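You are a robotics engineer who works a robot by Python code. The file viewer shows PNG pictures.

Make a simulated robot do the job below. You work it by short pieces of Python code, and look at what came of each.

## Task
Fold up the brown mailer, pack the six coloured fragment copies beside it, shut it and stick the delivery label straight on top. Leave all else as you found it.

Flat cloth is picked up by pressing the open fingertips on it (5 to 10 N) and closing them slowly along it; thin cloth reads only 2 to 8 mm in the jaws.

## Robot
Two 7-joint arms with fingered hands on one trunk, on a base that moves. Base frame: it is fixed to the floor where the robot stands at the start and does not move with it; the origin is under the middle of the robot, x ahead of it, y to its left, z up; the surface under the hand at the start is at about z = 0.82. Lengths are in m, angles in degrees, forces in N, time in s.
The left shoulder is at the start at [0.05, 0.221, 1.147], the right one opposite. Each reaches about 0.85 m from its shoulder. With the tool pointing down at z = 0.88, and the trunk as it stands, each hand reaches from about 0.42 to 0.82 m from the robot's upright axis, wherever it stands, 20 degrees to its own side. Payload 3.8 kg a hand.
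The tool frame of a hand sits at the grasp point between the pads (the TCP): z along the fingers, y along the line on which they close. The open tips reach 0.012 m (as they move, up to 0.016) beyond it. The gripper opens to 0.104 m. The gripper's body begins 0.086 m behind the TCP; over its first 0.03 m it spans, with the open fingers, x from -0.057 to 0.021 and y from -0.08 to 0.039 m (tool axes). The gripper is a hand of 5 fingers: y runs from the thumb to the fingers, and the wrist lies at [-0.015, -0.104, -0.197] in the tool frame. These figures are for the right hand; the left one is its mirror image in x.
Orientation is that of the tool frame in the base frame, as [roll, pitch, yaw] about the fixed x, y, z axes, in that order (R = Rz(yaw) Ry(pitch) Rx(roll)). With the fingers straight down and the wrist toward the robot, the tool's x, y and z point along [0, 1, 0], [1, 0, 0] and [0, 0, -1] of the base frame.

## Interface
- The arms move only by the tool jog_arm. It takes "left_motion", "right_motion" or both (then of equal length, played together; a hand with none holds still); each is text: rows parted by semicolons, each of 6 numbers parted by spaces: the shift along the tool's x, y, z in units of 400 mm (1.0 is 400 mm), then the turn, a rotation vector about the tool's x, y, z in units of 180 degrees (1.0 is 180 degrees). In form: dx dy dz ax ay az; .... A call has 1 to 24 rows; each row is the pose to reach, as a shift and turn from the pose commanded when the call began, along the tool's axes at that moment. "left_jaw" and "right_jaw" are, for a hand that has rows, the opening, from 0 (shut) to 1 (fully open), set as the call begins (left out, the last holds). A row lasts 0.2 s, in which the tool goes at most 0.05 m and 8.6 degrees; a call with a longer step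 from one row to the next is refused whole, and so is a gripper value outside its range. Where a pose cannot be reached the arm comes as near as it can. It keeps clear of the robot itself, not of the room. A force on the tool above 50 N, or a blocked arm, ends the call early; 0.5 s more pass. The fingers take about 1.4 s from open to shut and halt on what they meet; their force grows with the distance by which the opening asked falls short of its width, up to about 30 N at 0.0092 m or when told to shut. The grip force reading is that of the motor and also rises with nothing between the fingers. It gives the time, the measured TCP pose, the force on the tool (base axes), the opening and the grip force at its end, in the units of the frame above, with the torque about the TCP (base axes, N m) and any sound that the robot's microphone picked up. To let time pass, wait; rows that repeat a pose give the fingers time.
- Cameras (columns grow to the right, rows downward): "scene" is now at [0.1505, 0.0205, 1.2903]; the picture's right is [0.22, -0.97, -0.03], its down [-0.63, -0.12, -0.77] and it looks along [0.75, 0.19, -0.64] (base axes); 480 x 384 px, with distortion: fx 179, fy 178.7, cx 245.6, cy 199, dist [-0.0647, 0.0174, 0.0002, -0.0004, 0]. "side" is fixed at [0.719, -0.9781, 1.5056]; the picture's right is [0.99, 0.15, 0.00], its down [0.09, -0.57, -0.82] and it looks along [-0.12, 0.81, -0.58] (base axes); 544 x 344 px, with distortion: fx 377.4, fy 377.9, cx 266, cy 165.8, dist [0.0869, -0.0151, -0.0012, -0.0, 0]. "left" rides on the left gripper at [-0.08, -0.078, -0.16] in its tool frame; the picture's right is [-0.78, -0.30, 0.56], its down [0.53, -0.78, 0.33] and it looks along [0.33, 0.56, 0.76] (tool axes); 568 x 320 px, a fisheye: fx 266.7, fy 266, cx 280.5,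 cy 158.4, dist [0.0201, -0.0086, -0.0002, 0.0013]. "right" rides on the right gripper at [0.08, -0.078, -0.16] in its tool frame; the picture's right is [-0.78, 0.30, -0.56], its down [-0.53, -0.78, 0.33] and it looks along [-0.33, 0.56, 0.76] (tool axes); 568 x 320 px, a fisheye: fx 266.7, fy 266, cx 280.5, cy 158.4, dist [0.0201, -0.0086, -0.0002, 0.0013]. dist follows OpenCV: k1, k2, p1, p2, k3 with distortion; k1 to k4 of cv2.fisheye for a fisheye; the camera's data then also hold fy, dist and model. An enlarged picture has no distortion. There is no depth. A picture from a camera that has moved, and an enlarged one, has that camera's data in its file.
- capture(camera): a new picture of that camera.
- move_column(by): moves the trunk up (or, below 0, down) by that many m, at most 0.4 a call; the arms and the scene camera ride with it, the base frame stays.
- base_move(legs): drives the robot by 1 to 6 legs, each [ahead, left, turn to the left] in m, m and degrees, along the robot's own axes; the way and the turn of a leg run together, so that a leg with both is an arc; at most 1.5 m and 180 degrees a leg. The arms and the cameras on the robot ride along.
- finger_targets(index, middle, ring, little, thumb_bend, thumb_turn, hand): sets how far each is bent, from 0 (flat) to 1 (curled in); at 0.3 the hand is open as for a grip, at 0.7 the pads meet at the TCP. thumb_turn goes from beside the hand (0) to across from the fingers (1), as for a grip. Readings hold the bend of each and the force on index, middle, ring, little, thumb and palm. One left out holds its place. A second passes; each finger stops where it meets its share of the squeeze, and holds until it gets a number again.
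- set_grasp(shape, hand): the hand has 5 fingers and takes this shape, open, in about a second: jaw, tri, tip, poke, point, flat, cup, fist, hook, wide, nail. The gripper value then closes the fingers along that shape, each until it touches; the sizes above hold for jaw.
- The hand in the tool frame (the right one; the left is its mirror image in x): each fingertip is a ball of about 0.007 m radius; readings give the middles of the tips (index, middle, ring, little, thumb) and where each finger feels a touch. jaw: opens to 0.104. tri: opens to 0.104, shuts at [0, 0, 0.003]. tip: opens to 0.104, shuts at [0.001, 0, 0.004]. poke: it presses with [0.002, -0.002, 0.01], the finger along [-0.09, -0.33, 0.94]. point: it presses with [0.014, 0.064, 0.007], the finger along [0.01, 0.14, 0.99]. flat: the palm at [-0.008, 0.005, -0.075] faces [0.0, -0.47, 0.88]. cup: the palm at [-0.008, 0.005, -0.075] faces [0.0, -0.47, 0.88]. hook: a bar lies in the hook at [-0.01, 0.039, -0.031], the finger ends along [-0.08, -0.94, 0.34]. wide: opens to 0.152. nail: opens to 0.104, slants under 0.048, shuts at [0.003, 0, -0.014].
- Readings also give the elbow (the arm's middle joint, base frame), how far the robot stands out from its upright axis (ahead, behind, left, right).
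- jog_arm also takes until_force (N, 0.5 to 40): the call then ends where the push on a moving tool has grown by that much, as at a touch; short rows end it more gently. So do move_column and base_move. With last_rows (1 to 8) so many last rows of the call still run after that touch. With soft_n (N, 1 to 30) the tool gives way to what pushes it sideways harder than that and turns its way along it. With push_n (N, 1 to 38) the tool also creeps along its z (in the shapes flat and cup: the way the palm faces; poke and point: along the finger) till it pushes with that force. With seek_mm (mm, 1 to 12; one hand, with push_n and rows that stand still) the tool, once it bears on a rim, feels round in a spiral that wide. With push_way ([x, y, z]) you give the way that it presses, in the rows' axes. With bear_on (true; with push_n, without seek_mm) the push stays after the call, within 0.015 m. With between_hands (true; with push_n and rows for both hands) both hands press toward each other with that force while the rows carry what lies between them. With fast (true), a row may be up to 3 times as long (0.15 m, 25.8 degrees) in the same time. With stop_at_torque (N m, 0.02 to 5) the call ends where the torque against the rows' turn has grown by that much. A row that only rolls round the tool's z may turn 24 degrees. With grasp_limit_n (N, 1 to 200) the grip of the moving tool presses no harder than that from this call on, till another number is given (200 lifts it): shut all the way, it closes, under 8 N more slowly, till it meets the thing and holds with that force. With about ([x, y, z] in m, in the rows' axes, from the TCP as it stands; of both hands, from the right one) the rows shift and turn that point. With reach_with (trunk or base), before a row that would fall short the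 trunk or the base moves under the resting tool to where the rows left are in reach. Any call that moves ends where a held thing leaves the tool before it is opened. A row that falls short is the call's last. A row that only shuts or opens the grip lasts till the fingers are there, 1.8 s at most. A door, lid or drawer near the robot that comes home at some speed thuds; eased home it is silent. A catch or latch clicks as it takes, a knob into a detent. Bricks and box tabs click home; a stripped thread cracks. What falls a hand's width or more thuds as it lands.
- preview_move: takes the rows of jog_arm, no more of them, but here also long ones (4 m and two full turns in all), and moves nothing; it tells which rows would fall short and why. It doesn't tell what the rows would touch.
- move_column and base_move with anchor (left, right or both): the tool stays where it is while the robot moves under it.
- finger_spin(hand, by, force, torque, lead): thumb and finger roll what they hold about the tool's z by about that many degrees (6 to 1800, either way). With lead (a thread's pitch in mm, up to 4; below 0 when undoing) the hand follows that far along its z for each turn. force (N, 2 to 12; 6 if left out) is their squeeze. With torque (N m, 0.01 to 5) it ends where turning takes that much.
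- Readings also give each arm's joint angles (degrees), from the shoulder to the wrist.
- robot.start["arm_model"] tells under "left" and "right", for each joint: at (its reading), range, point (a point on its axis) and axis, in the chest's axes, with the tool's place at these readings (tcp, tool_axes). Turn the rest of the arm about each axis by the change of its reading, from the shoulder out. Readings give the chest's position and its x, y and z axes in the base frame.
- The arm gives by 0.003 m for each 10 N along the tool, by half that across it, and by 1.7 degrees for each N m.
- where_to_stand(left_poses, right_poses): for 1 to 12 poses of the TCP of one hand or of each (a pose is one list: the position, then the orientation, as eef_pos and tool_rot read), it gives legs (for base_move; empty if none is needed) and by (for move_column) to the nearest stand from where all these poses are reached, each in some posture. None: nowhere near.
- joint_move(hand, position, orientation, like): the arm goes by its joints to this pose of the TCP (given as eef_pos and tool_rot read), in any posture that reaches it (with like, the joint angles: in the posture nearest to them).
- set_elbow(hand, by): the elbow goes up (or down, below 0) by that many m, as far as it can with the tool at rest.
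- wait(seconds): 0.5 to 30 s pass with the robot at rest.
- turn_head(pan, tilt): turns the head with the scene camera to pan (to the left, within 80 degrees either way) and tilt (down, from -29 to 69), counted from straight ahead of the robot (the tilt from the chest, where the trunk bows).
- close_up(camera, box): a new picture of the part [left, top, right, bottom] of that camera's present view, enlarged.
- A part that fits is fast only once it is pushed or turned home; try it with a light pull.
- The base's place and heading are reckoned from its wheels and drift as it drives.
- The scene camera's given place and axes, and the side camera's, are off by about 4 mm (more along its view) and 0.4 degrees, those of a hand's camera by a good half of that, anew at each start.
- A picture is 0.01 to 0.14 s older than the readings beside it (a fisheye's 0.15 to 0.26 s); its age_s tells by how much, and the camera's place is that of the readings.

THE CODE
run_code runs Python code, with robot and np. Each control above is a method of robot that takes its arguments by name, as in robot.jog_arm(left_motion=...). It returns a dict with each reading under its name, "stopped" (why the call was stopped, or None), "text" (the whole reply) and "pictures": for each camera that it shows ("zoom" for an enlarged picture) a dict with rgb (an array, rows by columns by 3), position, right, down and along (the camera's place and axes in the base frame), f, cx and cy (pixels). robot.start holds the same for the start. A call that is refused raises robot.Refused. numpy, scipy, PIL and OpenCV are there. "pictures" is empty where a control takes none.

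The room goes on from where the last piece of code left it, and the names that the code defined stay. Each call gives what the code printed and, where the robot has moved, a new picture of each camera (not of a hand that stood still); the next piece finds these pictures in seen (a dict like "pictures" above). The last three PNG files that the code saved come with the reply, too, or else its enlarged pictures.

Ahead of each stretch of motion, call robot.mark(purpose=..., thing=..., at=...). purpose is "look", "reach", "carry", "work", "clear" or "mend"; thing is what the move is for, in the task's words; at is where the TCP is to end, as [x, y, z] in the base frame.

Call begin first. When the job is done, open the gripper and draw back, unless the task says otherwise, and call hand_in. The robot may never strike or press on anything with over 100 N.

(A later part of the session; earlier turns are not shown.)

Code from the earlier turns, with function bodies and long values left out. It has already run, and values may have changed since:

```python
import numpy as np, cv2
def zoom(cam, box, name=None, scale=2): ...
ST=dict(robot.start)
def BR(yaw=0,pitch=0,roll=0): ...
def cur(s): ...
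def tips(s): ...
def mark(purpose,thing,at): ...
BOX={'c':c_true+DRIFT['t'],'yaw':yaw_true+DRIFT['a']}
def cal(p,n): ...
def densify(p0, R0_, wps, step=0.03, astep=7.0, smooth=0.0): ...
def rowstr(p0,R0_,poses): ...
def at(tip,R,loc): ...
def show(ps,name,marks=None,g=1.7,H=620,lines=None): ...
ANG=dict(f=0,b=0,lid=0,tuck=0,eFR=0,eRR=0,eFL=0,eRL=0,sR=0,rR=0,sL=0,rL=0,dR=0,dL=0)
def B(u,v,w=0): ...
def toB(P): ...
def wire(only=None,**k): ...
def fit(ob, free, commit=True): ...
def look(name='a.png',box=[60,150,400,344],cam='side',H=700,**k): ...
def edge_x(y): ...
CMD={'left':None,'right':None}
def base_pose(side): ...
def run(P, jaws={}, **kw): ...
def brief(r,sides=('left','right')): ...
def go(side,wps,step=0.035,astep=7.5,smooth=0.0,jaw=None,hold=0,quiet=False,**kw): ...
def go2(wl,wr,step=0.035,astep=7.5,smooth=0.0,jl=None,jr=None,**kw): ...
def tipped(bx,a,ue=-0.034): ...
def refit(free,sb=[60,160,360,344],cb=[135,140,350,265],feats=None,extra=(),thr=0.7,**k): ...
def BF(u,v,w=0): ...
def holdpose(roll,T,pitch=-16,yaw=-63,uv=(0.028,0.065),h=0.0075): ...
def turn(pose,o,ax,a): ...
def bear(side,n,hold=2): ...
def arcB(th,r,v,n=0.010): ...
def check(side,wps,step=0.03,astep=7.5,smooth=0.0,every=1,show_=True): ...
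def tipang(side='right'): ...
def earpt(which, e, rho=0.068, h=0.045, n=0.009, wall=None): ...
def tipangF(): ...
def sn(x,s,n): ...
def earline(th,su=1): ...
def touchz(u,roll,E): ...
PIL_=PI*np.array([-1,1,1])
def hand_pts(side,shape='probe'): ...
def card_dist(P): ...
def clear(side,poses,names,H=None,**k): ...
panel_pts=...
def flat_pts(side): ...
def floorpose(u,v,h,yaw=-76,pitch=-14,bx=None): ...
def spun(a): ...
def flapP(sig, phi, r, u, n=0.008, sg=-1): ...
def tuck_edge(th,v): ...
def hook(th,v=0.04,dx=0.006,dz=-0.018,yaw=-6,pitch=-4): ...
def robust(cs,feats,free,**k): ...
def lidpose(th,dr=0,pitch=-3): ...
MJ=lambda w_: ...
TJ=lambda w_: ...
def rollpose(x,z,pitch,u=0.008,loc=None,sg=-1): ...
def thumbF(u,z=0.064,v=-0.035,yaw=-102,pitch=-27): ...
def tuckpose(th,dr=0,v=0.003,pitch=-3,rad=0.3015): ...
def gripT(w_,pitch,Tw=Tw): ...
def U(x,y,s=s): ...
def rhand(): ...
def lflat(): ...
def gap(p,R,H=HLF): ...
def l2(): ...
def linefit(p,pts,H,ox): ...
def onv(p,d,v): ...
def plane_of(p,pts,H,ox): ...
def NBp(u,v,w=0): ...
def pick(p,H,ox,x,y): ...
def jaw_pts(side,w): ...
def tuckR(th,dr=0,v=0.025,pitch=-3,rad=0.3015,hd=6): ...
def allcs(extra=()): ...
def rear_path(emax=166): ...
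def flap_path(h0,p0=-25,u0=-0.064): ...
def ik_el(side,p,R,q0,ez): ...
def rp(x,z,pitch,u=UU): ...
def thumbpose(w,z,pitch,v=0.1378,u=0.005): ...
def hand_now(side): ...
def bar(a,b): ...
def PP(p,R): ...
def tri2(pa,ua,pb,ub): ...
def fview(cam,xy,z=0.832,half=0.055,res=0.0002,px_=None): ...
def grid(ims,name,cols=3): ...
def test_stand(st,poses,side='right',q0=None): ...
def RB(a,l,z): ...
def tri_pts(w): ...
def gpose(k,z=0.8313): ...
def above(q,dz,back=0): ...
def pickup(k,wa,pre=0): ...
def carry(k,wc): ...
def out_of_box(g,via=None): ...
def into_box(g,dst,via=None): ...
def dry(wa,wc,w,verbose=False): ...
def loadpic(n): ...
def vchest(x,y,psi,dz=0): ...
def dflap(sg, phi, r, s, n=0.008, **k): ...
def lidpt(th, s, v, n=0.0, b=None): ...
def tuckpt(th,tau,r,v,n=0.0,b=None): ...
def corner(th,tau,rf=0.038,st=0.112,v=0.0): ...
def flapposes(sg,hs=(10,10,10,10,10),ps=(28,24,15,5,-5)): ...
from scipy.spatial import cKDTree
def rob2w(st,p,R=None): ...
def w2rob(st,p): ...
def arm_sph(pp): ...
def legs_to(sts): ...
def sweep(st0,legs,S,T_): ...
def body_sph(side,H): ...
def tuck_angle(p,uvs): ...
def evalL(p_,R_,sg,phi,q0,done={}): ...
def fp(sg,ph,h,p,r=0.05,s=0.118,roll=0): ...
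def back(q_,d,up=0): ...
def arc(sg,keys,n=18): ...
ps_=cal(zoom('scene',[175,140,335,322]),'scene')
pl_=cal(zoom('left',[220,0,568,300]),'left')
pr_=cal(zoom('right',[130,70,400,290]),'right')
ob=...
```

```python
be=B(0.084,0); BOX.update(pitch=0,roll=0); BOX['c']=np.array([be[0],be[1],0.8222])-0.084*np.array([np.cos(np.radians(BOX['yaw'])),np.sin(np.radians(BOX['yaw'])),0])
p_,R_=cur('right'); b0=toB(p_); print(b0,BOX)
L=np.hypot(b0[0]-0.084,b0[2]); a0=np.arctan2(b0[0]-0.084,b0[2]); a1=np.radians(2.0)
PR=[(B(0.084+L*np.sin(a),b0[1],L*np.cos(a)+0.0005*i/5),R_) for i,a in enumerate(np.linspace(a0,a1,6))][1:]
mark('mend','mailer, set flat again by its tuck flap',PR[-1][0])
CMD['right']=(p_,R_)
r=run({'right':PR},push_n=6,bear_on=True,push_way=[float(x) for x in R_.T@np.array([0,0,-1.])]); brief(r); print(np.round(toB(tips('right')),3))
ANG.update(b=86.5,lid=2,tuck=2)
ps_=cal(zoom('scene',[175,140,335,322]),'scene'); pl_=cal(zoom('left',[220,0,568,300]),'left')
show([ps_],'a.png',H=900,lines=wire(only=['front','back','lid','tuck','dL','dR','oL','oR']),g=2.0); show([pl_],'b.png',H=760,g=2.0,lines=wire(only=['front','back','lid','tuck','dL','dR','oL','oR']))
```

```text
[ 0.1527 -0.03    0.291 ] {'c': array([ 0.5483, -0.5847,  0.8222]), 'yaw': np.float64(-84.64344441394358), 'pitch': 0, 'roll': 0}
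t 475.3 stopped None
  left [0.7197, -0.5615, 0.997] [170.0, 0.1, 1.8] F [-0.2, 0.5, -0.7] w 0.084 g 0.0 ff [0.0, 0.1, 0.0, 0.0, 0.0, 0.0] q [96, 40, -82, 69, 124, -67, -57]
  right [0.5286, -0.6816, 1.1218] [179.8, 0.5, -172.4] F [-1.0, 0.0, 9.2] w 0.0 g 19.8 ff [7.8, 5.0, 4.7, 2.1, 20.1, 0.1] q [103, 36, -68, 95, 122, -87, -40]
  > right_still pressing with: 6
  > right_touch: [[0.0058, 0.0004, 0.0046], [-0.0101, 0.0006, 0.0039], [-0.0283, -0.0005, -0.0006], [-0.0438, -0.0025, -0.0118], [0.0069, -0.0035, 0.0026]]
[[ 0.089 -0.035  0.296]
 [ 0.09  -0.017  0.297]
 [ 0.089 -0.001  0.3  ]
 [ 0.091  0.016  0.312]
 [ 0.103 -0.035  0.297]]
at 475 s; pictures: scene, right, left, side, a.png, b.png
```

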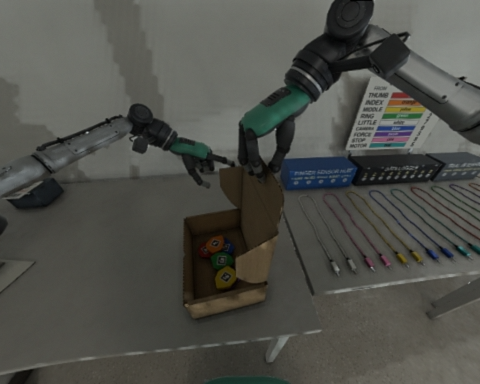

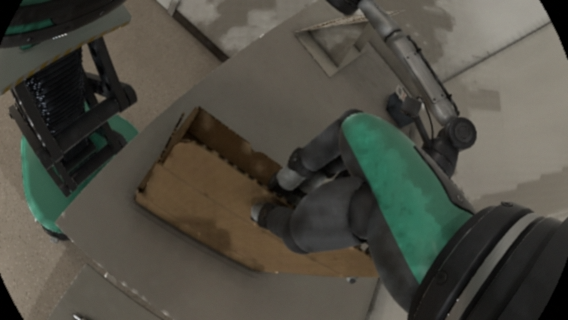

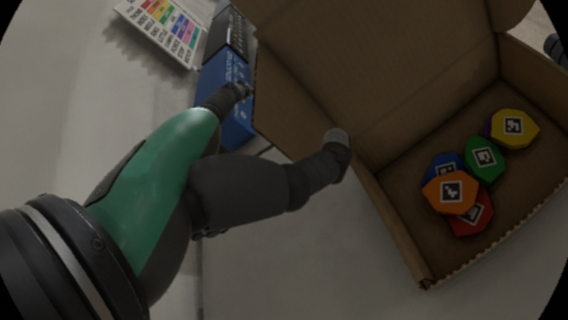

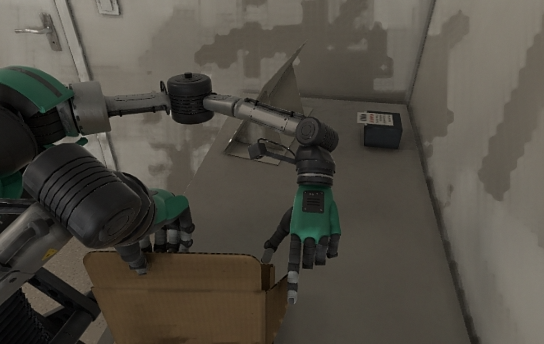

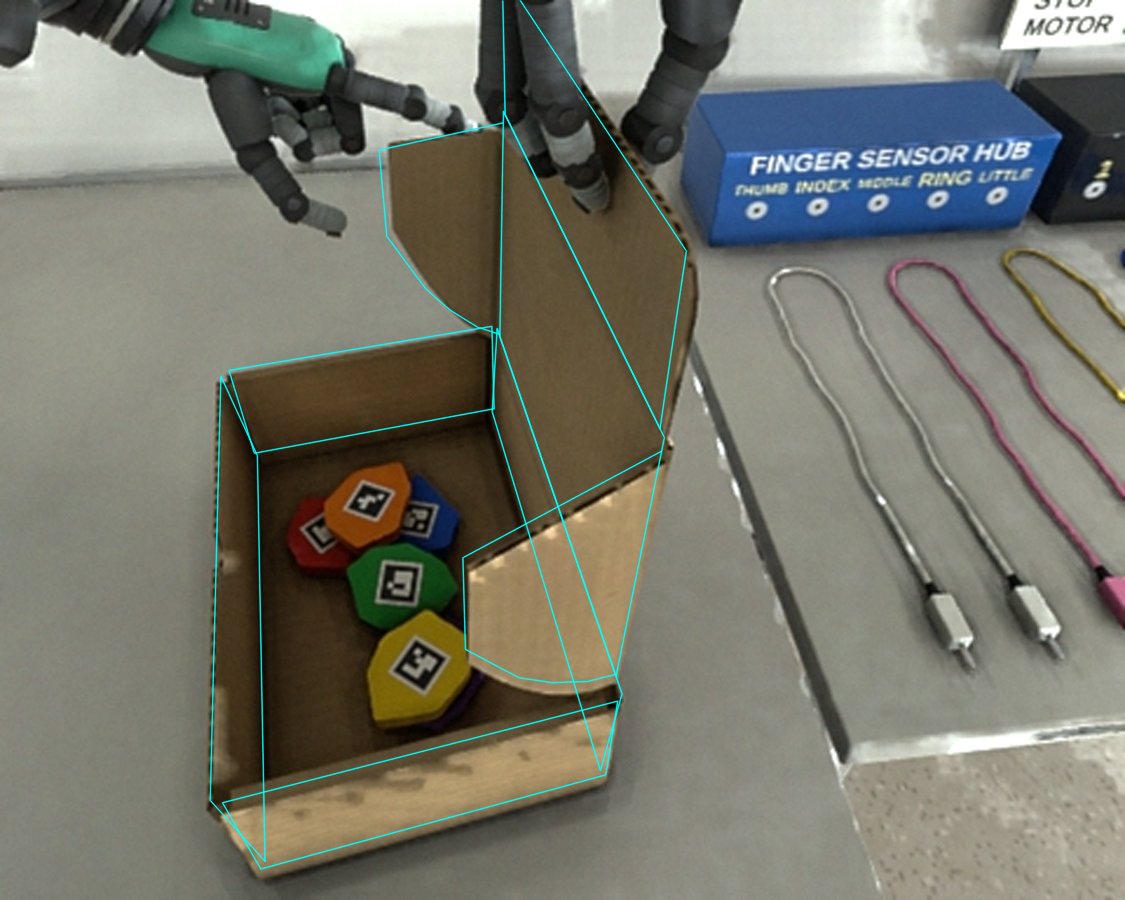

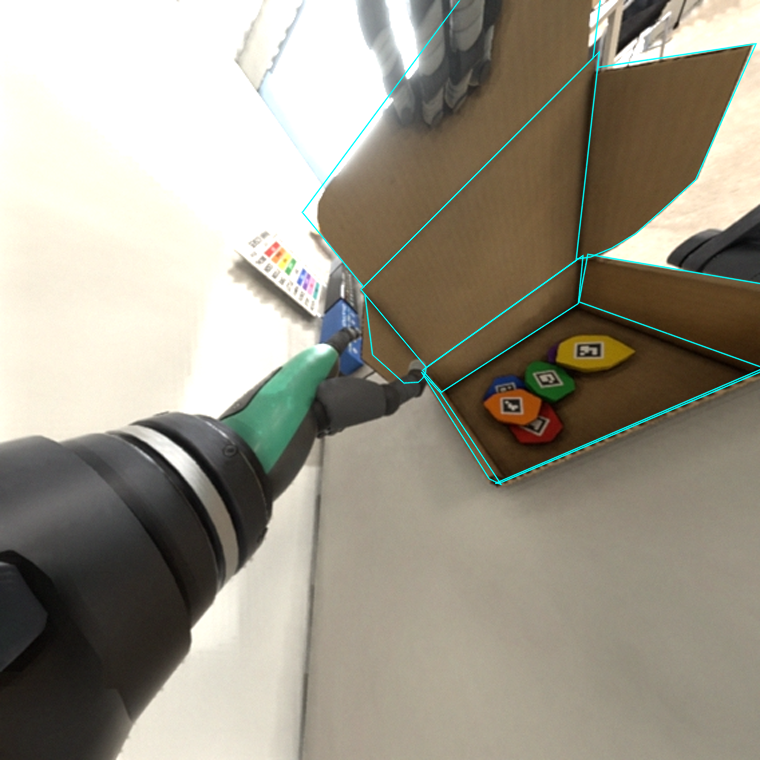

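```python
BOX['c'][0]-=0.0025; ANG.update(dL=64,dR=80,lid=1.5); th0=180-ANG['b']-ANG['lid']; RHs=body_sph('right',jaw_pts('right',0.002))
kf=[(64,-3,-8,0.050,0.118),(95,-5,-8,0.05,0.114),(135,-5,-8,0.048,0.112),(177,-4,-8,0.046,0.112)]
ko=[kf[-1],(135,-6,-4,0.052,0.114),(100,-8,0,0.058,0.124),(88,-10,3,0.064,0.158)]
P1=densify(*cur('left'),[fp(1,*kf[0])],0.02)+arc(1,kf,19)+[fp(1,*kf[-1])]+arc(1,ko,22)
kn=[(62,-16,12,0.052,0.118),(95,-16,10,0.05,0.114),(135,-12,5,0.048,0.112),(177,-6,-2,0.046,0.112)]
kno=[kn[-1],(135,-12,2,0.052,0.114),(100,-16,6,0.058,0.124),(88,-18,8,0.062,0.158)]
tr=[at(B(0.025,0.0,0.25),BR(-14,8),PIL_),fp(-1,66,-16,12,0.056,0.164)]
P2=densify(*P1[-1],tr,0.04,8,0.7)
P3=densify(*P2[-1],[fp(-1,*kn[0])],0.024)+arc(-1,kn,19)+[fp(-1,*kn[-1])]+arc(-1,kno,22)
q=ST['left_joint angles']
for p_ in P1[::2]: q,t=evalL(*p_,1,177,q); print(np.round(toB(p_[0]+p_[1]@PIL_),3),t)
print()
for p_ in P2+P3: q,t=evalL(*p_,-1,80 if len(P2) else 0,q,dict(dL=95)); print(np.round(toB(p_[0]+p_[1]@PIL_),3),t)
print(len(P1),len(P2),len(P3))
for PP_ in (P1+P2,P1[-1:]+P2[-2:]+P3): print(robot.preview_move(left_motion=rowstr(*cur('left'),PP_[-24:]))['text'][:260])
```

```text
[0.067 0.153 0.208] R 0.157 pan 0.037 flap idx 0.037 rest 0.097(41) ik 0.0000[96, 42, -82, 72, 124, -67, -57][ 0.45 -0.24  1.14]
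[0.046 0.136 0.199] R 0.155 pan 0.044 flap idx 0.044 rest 0.108(41) ik 0.0000[95, 48, -83, 78, 123, -67, -56][ 0.43 -0.21  1.14]
[0.045 0.105 0.196] R 0.137 pan 0.041 flap idx 0.041 rest 0.100(41) ik 0.0000[95, 52, -83, 86, 123, -65, -54][ 0.42 -0.2   1.14]
[0.066 0.079 0.195] R 0.113 pan 0.020 flap idx 0.018 rest 0.078(41) ik 0.0000[95, 53, -84, 94, 120, -61, -48][ 0.42 -0.19  1.14]
[0.082 0.073 0.194] R 0.104 pan 0.004 flap idx 0.002 rest 0.062(41) ik 0.0000[96, 51, -85, 95, 119, -59, -45][ 0.42 -0.2   1.14]
[0.05  0.088 0.197] R 0.122 pan 0.036 flap idx 0.034 rest 0.093(41) ik 0.0000[98, 51, -85, 90, 120, -66, -49][ 0.42 -0.2   1.15]
[0.035 0.117 0.208] R 0.139 pan 0.052 flap idx 0.052 rest 0.112(41) ik 0.0000[101, 46, -85, 79, 120, -75, -54][ 0.44 -0.22  1.16]

[0.029 0.089 0.244] R 0.101 pan 0.026 flap idx 0.208 rest 0.204(37) ik 0.0000[107, 46, -84, 82, 119, -82, -50][ 0.43 -0.22  1.18]
[0.027 0.048 0.247] R 0.077 pan 0.059 flap idx 0.169 rest 0.172(37) ik 0.0000[108, 50, -84, 92, 119, -81, -45][ 0.42 -0.2   1.18]
[0.026 0.008 0.249] R 0.063 pan 0.061 flap idx 0.130 rest 0.143(37) ik 0.0000[109, 53, -84, 101, 119, -81, -41][ 0.41 -0.19  1.19]
[ 0.03  -0.032  0.249] R 0.059 pan 0.058 flap idx 0.092 rest 0.115(37) ik 0.0000[111, 55, -84, 109, 119, -80, -35][ 0.4  -0.18  1.19]
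[ 0.036 -0.071  0.249] R 0.062 pan 0.052 flap idx 0.054 rest 0.091(37) ik 0.0000[112, 57, -83, 116, 119, -79, -29][ 0.4  -0.18  1.19]
[ 0.041 -0.11   0.248] R 0.055 pan 0.046 flap idx 0.021 rest 0.073(41) ik 0.0000[114, 57, -83, 123, 119, -78, -23][ 0.4  -0.18  1.2 ]
[ 0.047 -0.149  0.247] R 0.058 pan 0.050 flap idx 0.024 rest 0.050(41) ik 0.0000[116, 56, -82, 129, 119, -77, -17][ 0.4  -0.18  1.21]
[ 0.049 -0.15   0.224] R 0.064 pan 0.048 flap idx 0.015 rest 0.031(41) ik 0.0000[114, 56, -84, 131, 116, -75, -17][ 0.4  -0.18  1.2 ]
[ 0.051 -0.15   0.201] R 0.076 pan 0.046 flap idx 0.007 rest 0.019(41) ik 0.0000[111, 57, -86, 132, 113, -72, -17][ 0.4  -0.18  1.19]
[ 0.045 -0.137  0.199] R 0.078 pan 0.045 flap idx -0.003 rest 0.033(41) ik 0.0000[110, 59, -86, 131, 113, -72, -20][ 0.39 -0.17  1.19]
[ 0.042 -0.123  0.198] R 0.080 pan 0.044 flap idx -0.003 rest 0.046(41) ik 0.0000[109, 59, -86, 129, 113, -72, -24][ 0.39 -0.17  1.18]
[ 0.045 -0.105  0.196] R 0.084 pan 0.041 flap idx 0.014 rest 0.059(41) ik 0.0000[108, 61, -87, 127, 113, -69, -25][ 0.39 -0.16  1.18]
[ 0.053 -0.09   0.195] R 0.083 pan 0.033 flap idx 0.027 rest 0.057(37) ik 0.0000[106, 61, -87, 125, 112, -66, -26][ 0.39 -0.16  1.17]
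[ 0.066 -0.079  0.195] R 0.079 pan 0.020 flap idx 0.036 rest 0.045(37) ik 0.0000[104, 61, -88, 125, 111, -62, -24][ 0.39 -0.16  1.17]
[ 0.082 -0.073  0.194] R 0.073 pan 0.004 flap idx 0.040 rest 0.030(37) ik 0.0000[103, 61, -88, 126, 108, -56, -21][ 0.39 -0.16  1.16]
[ 0.082 -0.073  0.194] R 0.073 pan 0.004 flap idx 0.040 rest 0.030(37) ik 0.0000[103, 61, -88, 126, 108, -56, -21][ 0.39 -0.16  1.16]
[ 0.065 -0.077  0.196] R 0.081 pan 0.021 flap idx 0.038 rest 0.046(37) ik 0.0000[103, 62, -88, 125, 111, -60, -26][ 0.38 -0.16  1.16]
[ 0.05  -0.088  0.197] R 0.089 pan 0.036 flap idx 0.030 rest 0.060(37) ik 0.0000[104, 63, -87, 126, 113, -64, -29][ 0.38 -0.15  1.16]
[ 0.04  -0.101  0.203] R 0.090 pan 0.046 flap idx 0.019 rest 0.066(41) ik 0.0000[106, 64, -86, 127, 115, -67, -29][ 0.38 -0.15  1.17]
[ 0.035 -0.117  0.208] R 0.085 pan 0.052 flap idx 0.005 rest 0.056(41) ik 0.0000[107, 63, -85, 129, 116, -70, -28][ 0.38 -0.15  1.17]
[ 0.033 -0.129  0.242] R 0.067 pan 0.056 flap idx 0.012 rest 0.061(41) ik 0.0000[112, 61, -82, 127, 120, -75, -26][ 0.38 -0.16  1.19]
14 7 14
every row is in reach
left fingertips at the last pose, as now bent (base frame): [[0.401, -0.646, 1.071], [0.441, -0.551, 1.117], [0.455, -0.553, 1.122], [0.466, -0.556, 1.127], [0.373, -0.552, 1.084]]
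every row is in reach
left fingertips at the last pose, as now bent (base frame): [[0.419, -0.63, 1.065], [0.463, -0.533, 1.104], [0.477, -0.535, 1.11], [0.488, -0.538, 1.115], [0.395, -0.534, 1.073]]
at 475 s; pictures: scene, side
```

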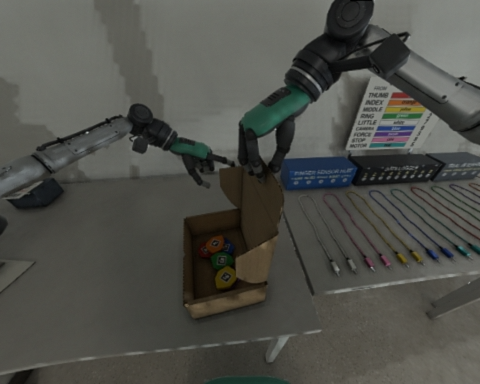

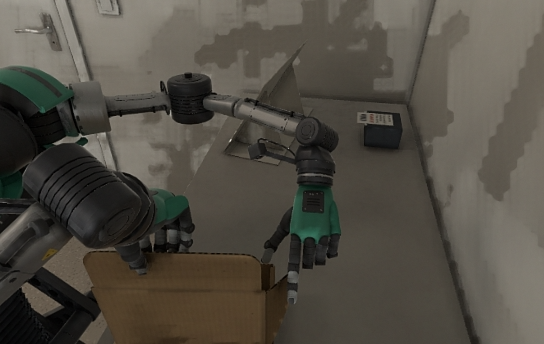

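```python
mark('work','far dust flap of the mailer',(P1+P2[:4])[-1][0])
r=run({'left':P1+P2[:4]}); brief(r); print(np.round(toB(tips('left')[0]),3))
WN=['front','back','lid','tuck','dL','dR','oL','oR']
ps_=cal(zoom('scene',[175,140,335,322]),'scene'); pl_=cal(zoom('left',[100,0,440,310]),'left')
show([ps_],'a.png',H=900,lines=wire(only=WN,dL=95),g=2.0); show([pl_],'b.png',H=760,g=2.0,lines=wire(only=WN,dL=95))
```

```text
t 479.4 stopped None
  left [0.5453, -0.5211, 1.0628] [-170.9, -0.4, -9.0] F [-0.7, 0.3, 0.2] w 0.0843 g 0.1 ff [0.0, 0.1, 0.1, 0.1, 0.0, 0.0] q [111, 56, -84, 109, 119, -80, -35]
  right [0.528, -0.681, 1.1209] [179.7, 0.1, -172.8] F [-2.4, -0.9, 3.6] w 0.0 g 19.9 ff [10.6, 4.3, 1.9, 0.0, 17.0, 0.0] q [102, 36, -68, 95, 122, -87, -40]
  > right_still pressing with: 6
  > right_touch: [[0.0069, 0.0021, 0.0036], [-0.0107, -0.0008, 0.0031], [-0.0269, -0.0031, -0.0018], -, [0.0074, -0.0011, 0.002]]
[ 0.03  -0.031  0.25 ]
at 479 s; pictures: scene, left, side, a.png, b.png
```

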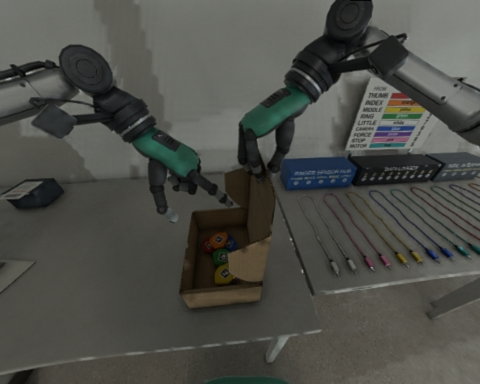

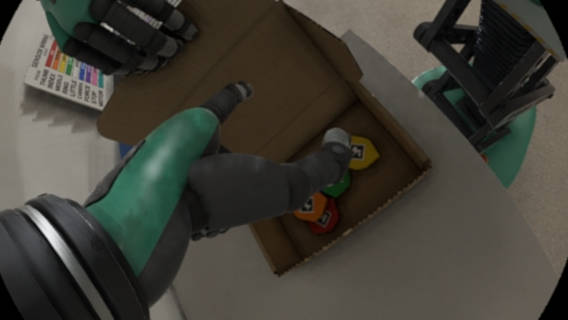

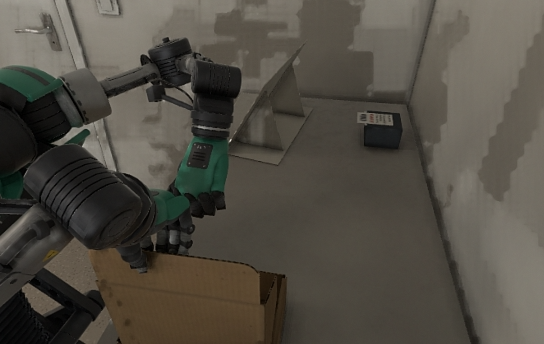

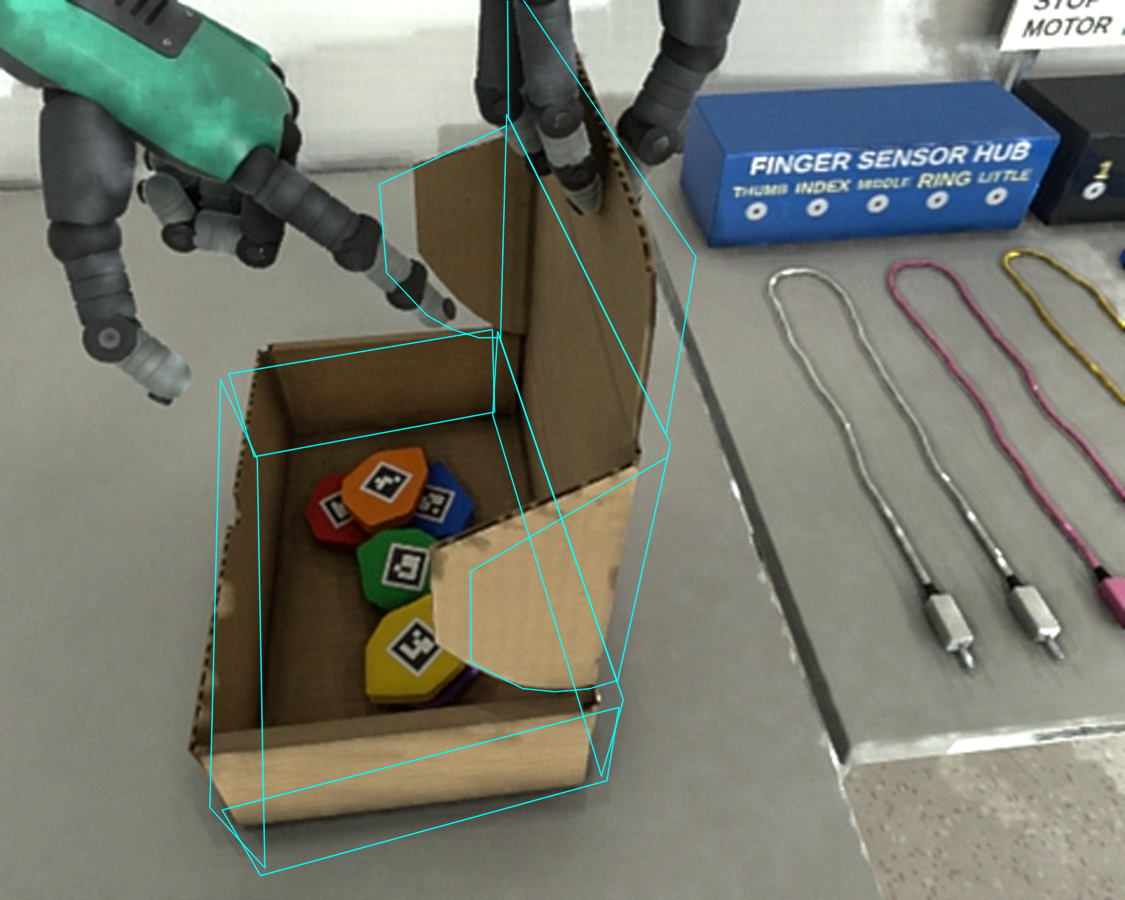

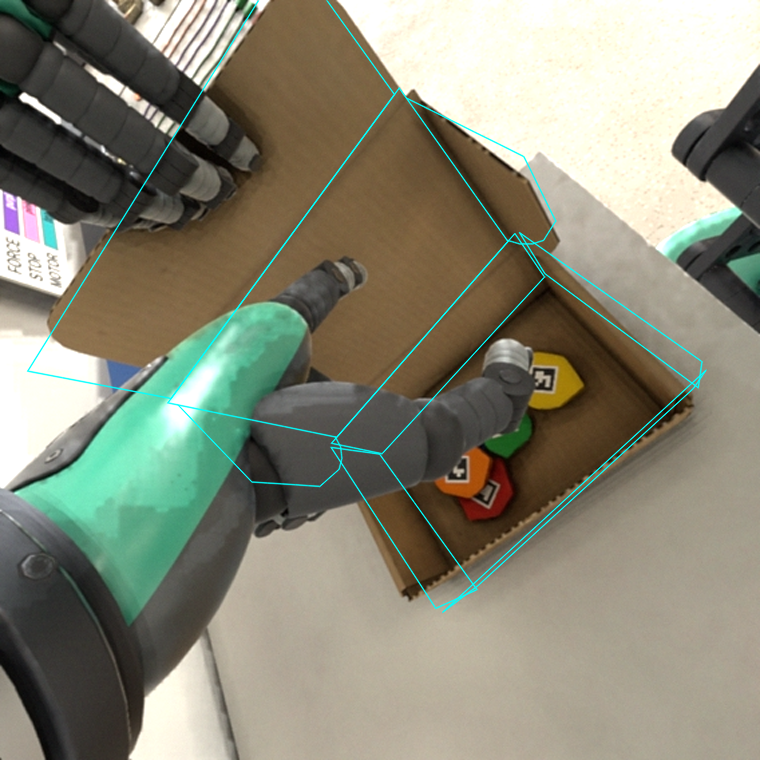

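```python
ANG['dL']=90
ob=[(ps_,pick(ps_,900,0,*uv),pn,P) for uv,pn,P in [((238,826),'oR',(-0.086,-0.129)),((586,784),'oR',(0.086,-0.129)),((594,713),'oR',(0.086,-0.211)),((203,756),'oR',(-0.086,-0.211)),((639,453),'lid',(0.332,-0.118)),((432,548),'dR',(0.3,-0.19)),((437,642),'dR',(0.239,-0.19)),((415,165),'dL',(0.3,0.19)),((418,251),'dL',(0.239,0.19)),((271,345),'oL',(-0.086,0.211)),((259,351),'front',(-0.165,0.1263)),((192,749),'front',(-0.165,-0.1263))]]
ob+=[(pl_,pick(pl_,760,0,*uv),pn,P) for uv,pn,P in [((408,92),'lid',(0.332,-0.118)),((528,180),'dR',(0.3,-0.19)),((559,240),'dR',(0.239,-0.19)),((410,599),'front',(-0.165,0.1263)),((692,402),'front',(-0.165,-0.1263))]]
fit(ob,['x','y','yaw','b','dR','dL','f','lid'])
print(np.round(toB(tips('left')[0]),3),np.round(toB(tips('right')),3))
show([ps_],'a.png',H=900,lines=wire(only=WN),g=2.0)
sv=(dict(BOX),dict(ANG))
print([np.round(toB(p_[0]+p_[1]@PIL_),3).tolist() for p_ in P1])
```

```text
fit {'c': array([ 0.5567, -0.5911,  0.8222]), 'yaw': -92.24, 'pitch': 0.0, 'roll': 0.0} {'b': 88.0, 'dR': 80.6, 'dL': 88.7, 'f': 84.7, 'lid': -0.4} res [1.6 0.8 1.1 1.  1.4 1.7 1.2 0.5 0.3 1.9 0.6 2.1 1.3 1.2 1.3 2.7 2.9]
[ 0.027 -0.038  0.25 ] [[ 0.086 -0.032  0.294]
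 [ 0.085 -0.014  0.295]
 [ 0.085  0.002  0.299]
 [ 0.083  0.017  0.312]
 [ 0.098 -0.032  0.297]]
[[0.04, 0.15, 0.208], [0.026, 0.143, 0.201], [0.021, 0.13, 0.199], [0.02, 0.116, 0.198], [0.024, 0.099, 0.196], [0.034, 0.086, 0.195], [0.049, 0.076, 0.195], [0.065, 0.072, 0.194], [0.065, 0.072, 0.194], [0.048, 0.074, 0.196], [0.032, 0.082, 0.197], [0.021, 0.094, 0.203], [0.013, 0.109, 0.208], [0.008, 0.121, 0.242]]
at 479 s; pictures: a.png
```

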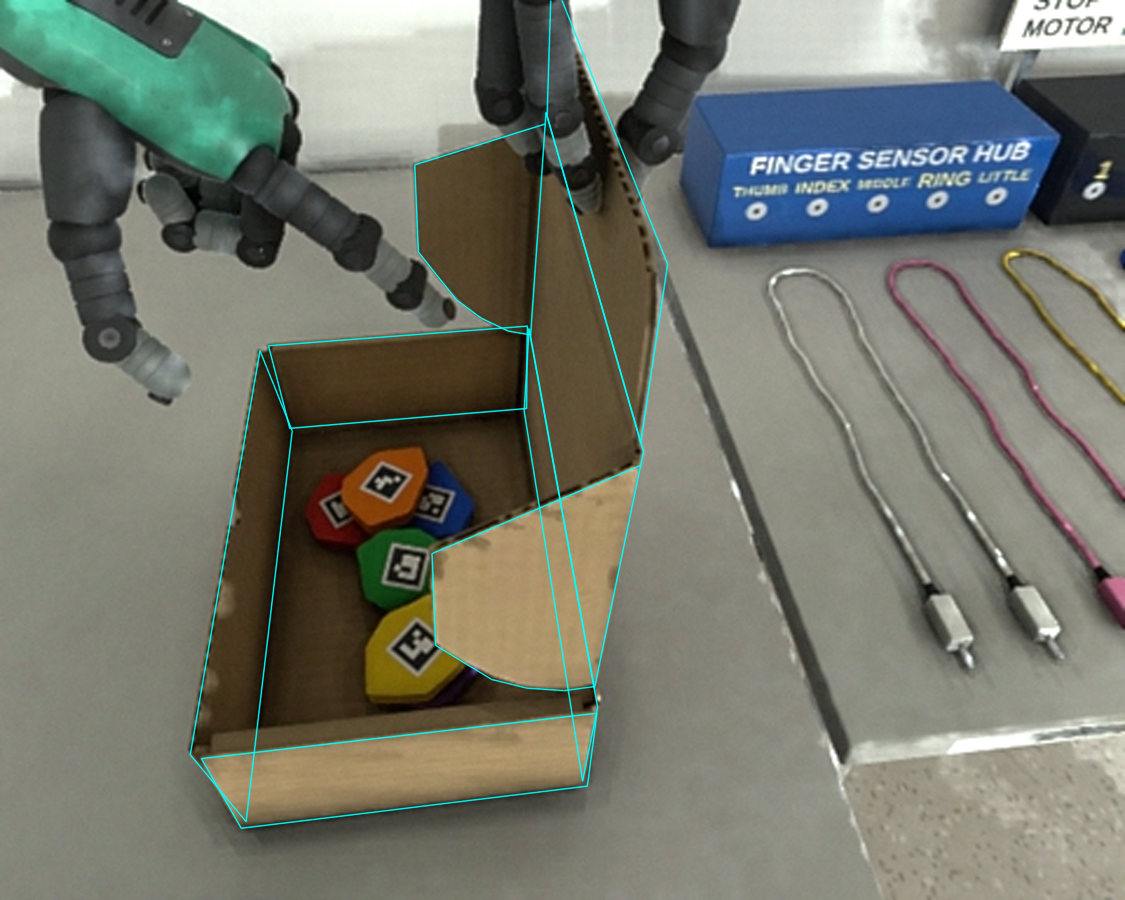

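```python
th0=180-ANG['b']-ANG['lid']; RHs=body_sph('right',jaw_pts('right',0.002))
kn=[(62,-10,12,0.052,0.118),(95,-10,10,0.05,0.114),(135,-6,5,0.048,0.112),(171,0,-2,0.046,0.112)]
kno=[kn[-1],(135,-5,0,0.052,0.114),(104,-9,0,0.058,0.126),(92,-10,-2,0.064,0.16)]
P2=densify(*cur('left'),[fp(-1,66,-10,12,0.056,0.164)],0.04,8,0.7)
P3=densify(*P2[-1],[fp(-1,*kn[0])],0.024)+arc(-1,kn,19)+[fp(-1,*kn[-1])]+arc(-1,kno,22)
VS=-0.003
preS=at(lidpt(th0,0.154,VS,-0.035),BR(6,-33),PIL_)
P4=densify(*P3[-1],[at(B(0.03,-0.07,0.246),BR(-2,-15),PIL_),preS],0.035,6.5,0.7)
q=ST['left_joint angles']
for p_ in (P2+P3)[::2]+P4: q,t=evalL(*p_,-1,95,q); print(np.round(toB(p_[0]+p_[1]@PIL_),3),t)
PL=P2+P3+P4; pv=robot.preview_move(left_motion=rowstr(*cur('left'),PL[-24:]))['text']; print(len(PL),pv[:260])
if pv.startswith('every row'):
    mark('work','near dust flap of the mailer',P3[-1][0])
    r=run({'left':P2+P3}); brief(r); print(np.round(toB(tips('left')[0]),3))
    ps_=cal(zoom('scene',[175,140,335,322]),'scene'); pl_=cal(zoom('left',[100,0,440,310]),'left')
    show([ps_],'a.png',H=900,lines=wire(only=WN,dR=95),g=2.0); show([pl_],'b.png',H=760,g=2.0,lines=wire(only=WN,dR=95))
```

```text
[ 0.033 -0.075  0.249] R 0.065 pan 0.054 flap idx 0.039 rest 0.081(37) ik 0.0000[113, 57, -84, 116, 119, -80, -31][ 0.4  -0.18  1.2 ]
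[ 0.046 -0.149  0.248] R 0.065 pan 0.050 flap idx 0.033 rest 0.048(41) ik 0.0000[116, 58, -82, 128, 121, -78, -21][ 0.39 -0.17  1.2 ]
[ 0.05  -0.15   0.202] R 0.081 pan 0.046 flap idx 0.024 rest 0.017(41) ik 0.0000[111, 59, -86, 132, 114, -73, -21][ 0.39 -0.17  1.19]
[ 0.041 -0.123  0.198] R 0.084 pan 0.044 flap idx -0.002 rest 0.031(41) ik 0.0000[109, 61, -87, 127, 114, -73, -28][ 0.39 -0.16  1.18]
[ 0.051 -0.09   0.196] R 0.086 pan 0.033 flap idx 0.017 rest 0.047(41) ik 0.0000[106, 61, -88, 124, 114, -67, -29][ 0.39 -0.16  1.17]
[ 0.075 -0.074  0.195] R 0.078 pan 0.009 flap idx 0.032 rest 0.023(37) ik 0.0000[103, 62, -89, 125, 111, -57, -25][ 0.38 -0.16  1.16]
[ 0.061 -0.078  0.196] R 0.085 pan 0.023 flap idx 0.028 rest 0.040(37) ik 0.0000[103, 64, -88, 125, 113, -60, -29][ 0.38 -0.15  1.16]
[ 0.034 -0.113  0.21 ] R 0.099 pan 0.052 flap idx -0.006 rest 0.045(41) ik 0.0000[104, 68, -85, 127, 119, -66, -37][ 0.36 -0.14  1.16]
[ 0.03  -0.104  0.245] R 0.087 pan 0.056 flap idx 0.017 rest 0.058(41) ik 0.0000[104, 72, -83, 127, 125, -63, -40][ 0.34 -0.13  1.16]
[ 0.031 -0.083  0.246] R 0.073 pan 0.056 flap idx 0.031 rest 0.068(41) ik 0.0000[101, 74, -84, 125, 127, -58, -43][ 0.34 -0.12  1.15]
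[ 0.035 -0.062  0.245] R 0.061 pan 0.052 flap idx 0.048 rest 0.061(37) ik 0.0000[98, 74, -84, 124, 129, -52, -47][ 0.33 -0.12  1.15]
[ 0.043 -0.042  0.243] R 0.052 pan 0.044 flap idx 0.066 rest 0.051(37) ik 0.0000[94, 73, -85, 122, 132, -46, -52][ 0.34 -0.12  1.14]
[ 0.051 -0.023  0.24 ] R 0.048 pan 0.036 flap idx 0.084 rest 0.048(37) ik 0.0000[89, 72, -84, 119, 136, -40, -58][ 0.34 -0.13  1.13]
[ 0.058 -0.003  0.237] R 0.048 pan 0.028 flap idx 0.099 rest 0.053(37) ik 0.0000[84, 70, -83, 117, 141, -35, -65][ 0.35 -0.13  1.12]
22 every row is in reach
left fingertips at the last pose, as now bent (base frame): [[0.549, -0.65, 1.061], [0.564, -0.545, 1.022], [0.578, -0.54, 1.025], [0.589, -0.536, 1.029], [0.499, -0.582, 1.009]]
t 483.1 stopped None
  left [0.4623, -0.5281, 1.0402] [178.0, -0.1, -12.3] F [-0.6, -0.1, 0.5] w 0.0842 g 0.0 ff [0.1, 0.1, 0.1, 0.1, 0.1, 0.0] q [106, 69, -83, 128, 125, -68, -37]
  right [0.5278, -0.6818, 1.1208] [179.6, 0.3, -172.8] F [-1.5, -0.4, 5.9] w 0.0 g 20.4 ff [10.2, 4.3, 2.6, 0.0, 17.3, 0.0] q [102, 36, -68, 95, 121, -86, -40]
  > right_still pressing with: 6
  > right_touch: [[0.0082, 0.0012, 0.0053], [-0.0107, -0.0003, 0.0027], [-0.0261, -0.0041, -0.0012], -, [0.0064, -0.0004, 0.0023]]
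[ 0.032 -0.126  0.246]
at 483 s; pictures: scene, left, side, a.png, b.png
```

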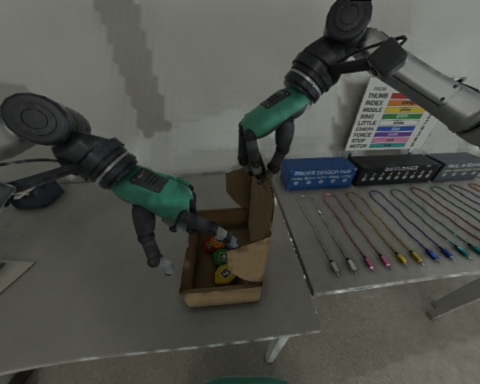

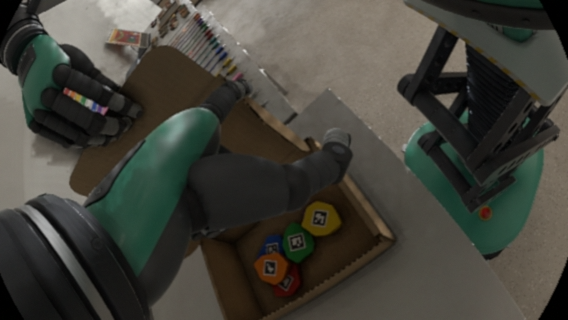

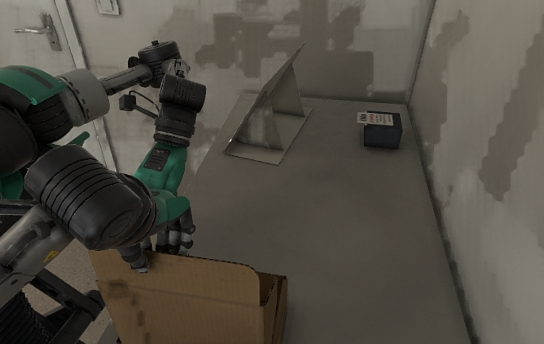

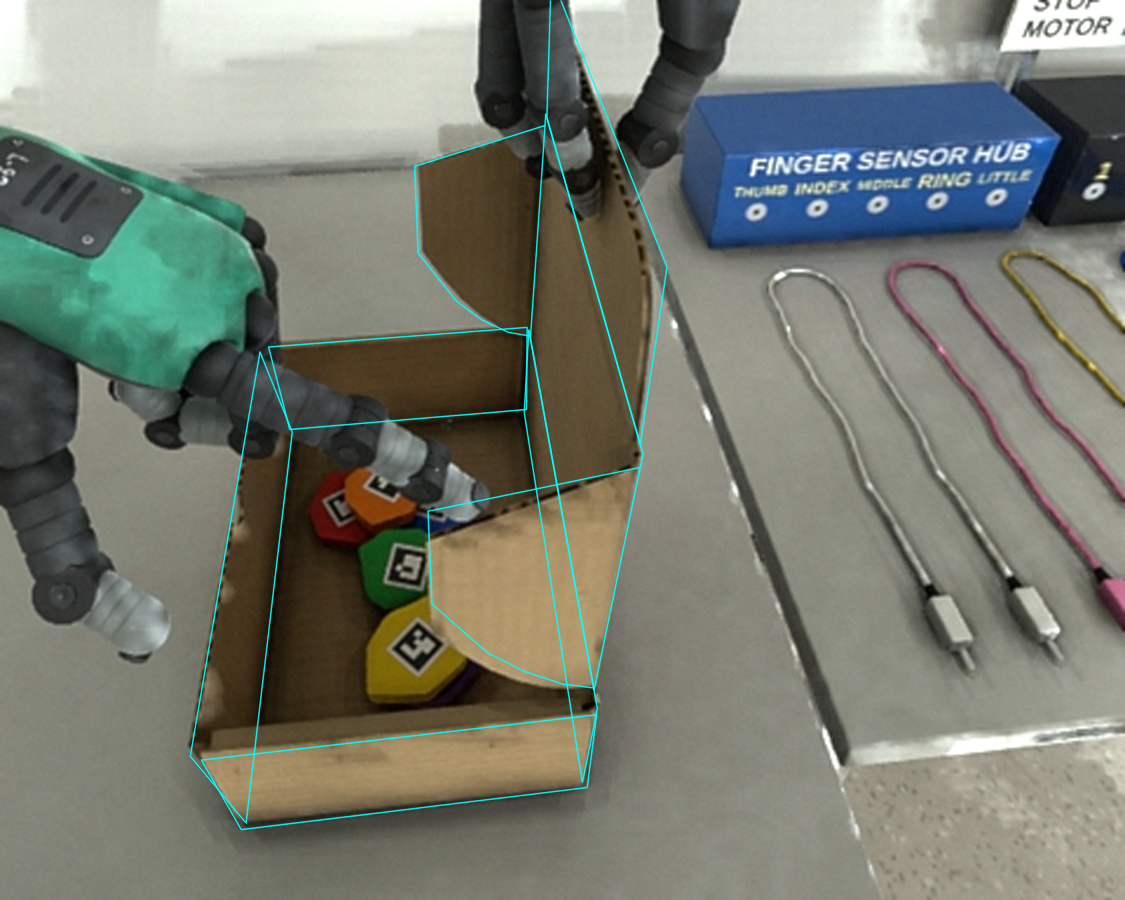

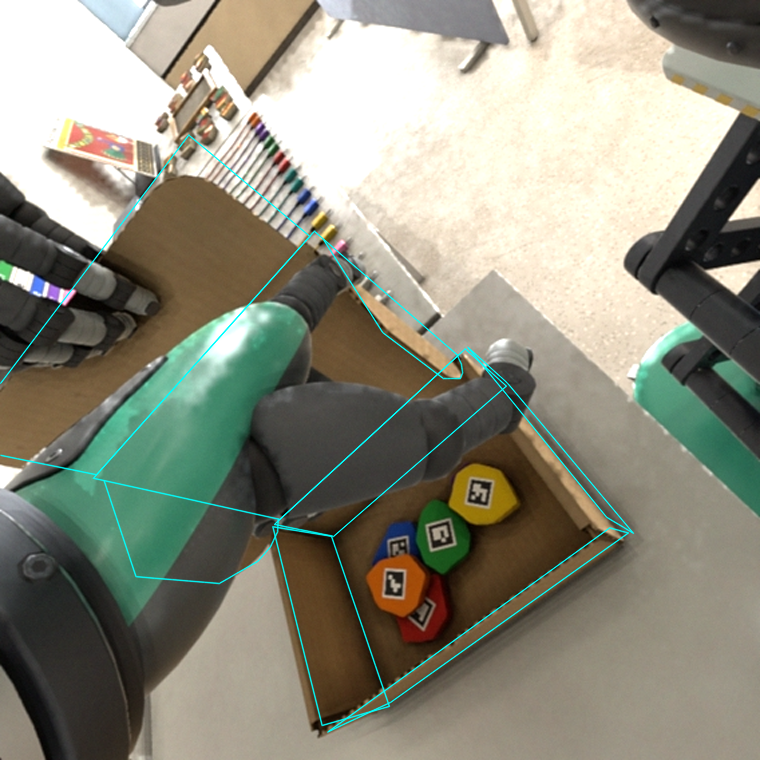

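```python
ANG['dR']=84.5
WJ=0.055; MF=np.array([-0.0025,WJ/2+0.0068,0.004])
def fg(u,w,pit,v=VS,hd=180): return at(B(u,v,w),BR(hd,pit),MF)
p_,R_=cur('right'); print(np.round(toB(p_+R_@MF),3))
wR=[(*fg(0.060,0.334,-9,-0.022,186),0.025),fg(0.10,0.346,-24,-0.012,183),fg(0.125,0.332,-36),fg(0.123,0.313,-43)]
PR=[(p_,R_)]*2+densify(p_,R_,wR,0.03,7,0.4)
P4=densify(*cur('left'),[at(B(0.03,-0.07,0.248),BR(-2,-15),PIL_),preS],0.025,5,0.7)
H=jaw_pts('right',WJ); T_=cKDTree(panel_pts(['lid','tuck'],b=86.5,tuck=3))
print([round(float((T_.query(a+H[:,:3]@b_.T)[0]-H[:,3]).min()),3) for a,b_ in PR])
def pushpose(tau,r_,th=92.5,pit=-43,b=None): return at(tuckpt(th,tau,r_,VS,0.008,b),BR(180,pit),MF)
test=PR+[pushpose(t,r_) for t,r_ in ((10,.062),(40,.052),(72,.044),(100,.038))]+[corner(t,105,v=VS)[0] for t in (80,65,50,35,26,16)]
pv=robot.preview_move(right_motion=rowstr(p_,R_,test))['text']; print(len(PR),len(P4),pv[:400])
if pv.startswith('every row'):
    mark('reach','tuck flap of the mailer',PR[-1][0]); CMD['right']=(p_,R_)
    r=run({'left':P4,'right':PR},{'right':WJ/0.104},grasp_limit_n=200); brief(r); print(np.round(toB(tips('left')[0]),3),np.round(toB(tips('right')),3))
    ps_=cal(zoom('scene',[175,110,335,310]),'scene'); pl_=cal(zoom('left',[100,0,440,310]),'left')
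    show([ps_],'a.png',H=900,lines=wire(only=WN),g=2.0); show([pl_],'b.png',H=760,g=2.0,lines=wire(only=WN))
```

```text
[ 0.057 -0.028  0.295]
[0.017, 0.017, 0.018, 0.026, 0.017, 0.013, 0.011, 0.015, 0.014]
9 7 every row is in reach
right fingertips at the last pose, as now bent (base frame): [[0.551, -0.536, 0.92], [0.569, -0.539, 0.923], [0.585, -0.54, 0.928], [0.601, -0.536, 0.938], [0.549, -0.546, 0.928]]
t 486.1 stopped None
  left [0.5575, -0.58, 0.9841] [147.2, 0.6, 3.8] F [0.2, -0.3, -0.6] w 0.0836 g 0.0 ff [0.0, 0.0, 0.0, 0.0, 0.0, 0.1] q [85, 70, -85, 117, 143, -34, -66]
  right [0.5466, -0.7416, 1.1126] [137.1, -0.4, 177.2] F [-0.8, -0.8, -0.1] w 0.0545 g 0.1 ff [0.0, 0.0, 0.0, 0.1, 0.0, 0.0] q [73, 57, -51, 99, 148, -66, -64]
[ 0.058 -0.004  0.235] [[ 0.123 -0.009  0.311]
 [ 0.123  0.006  0.311]
 [ 0.125  0.023  0.314]
 [ 0.131  0.038  0.324]
 [ 0.174 -0.004  0.265]]
at 486 s; pictures: scene, right, left, side, a.png, b.png
```

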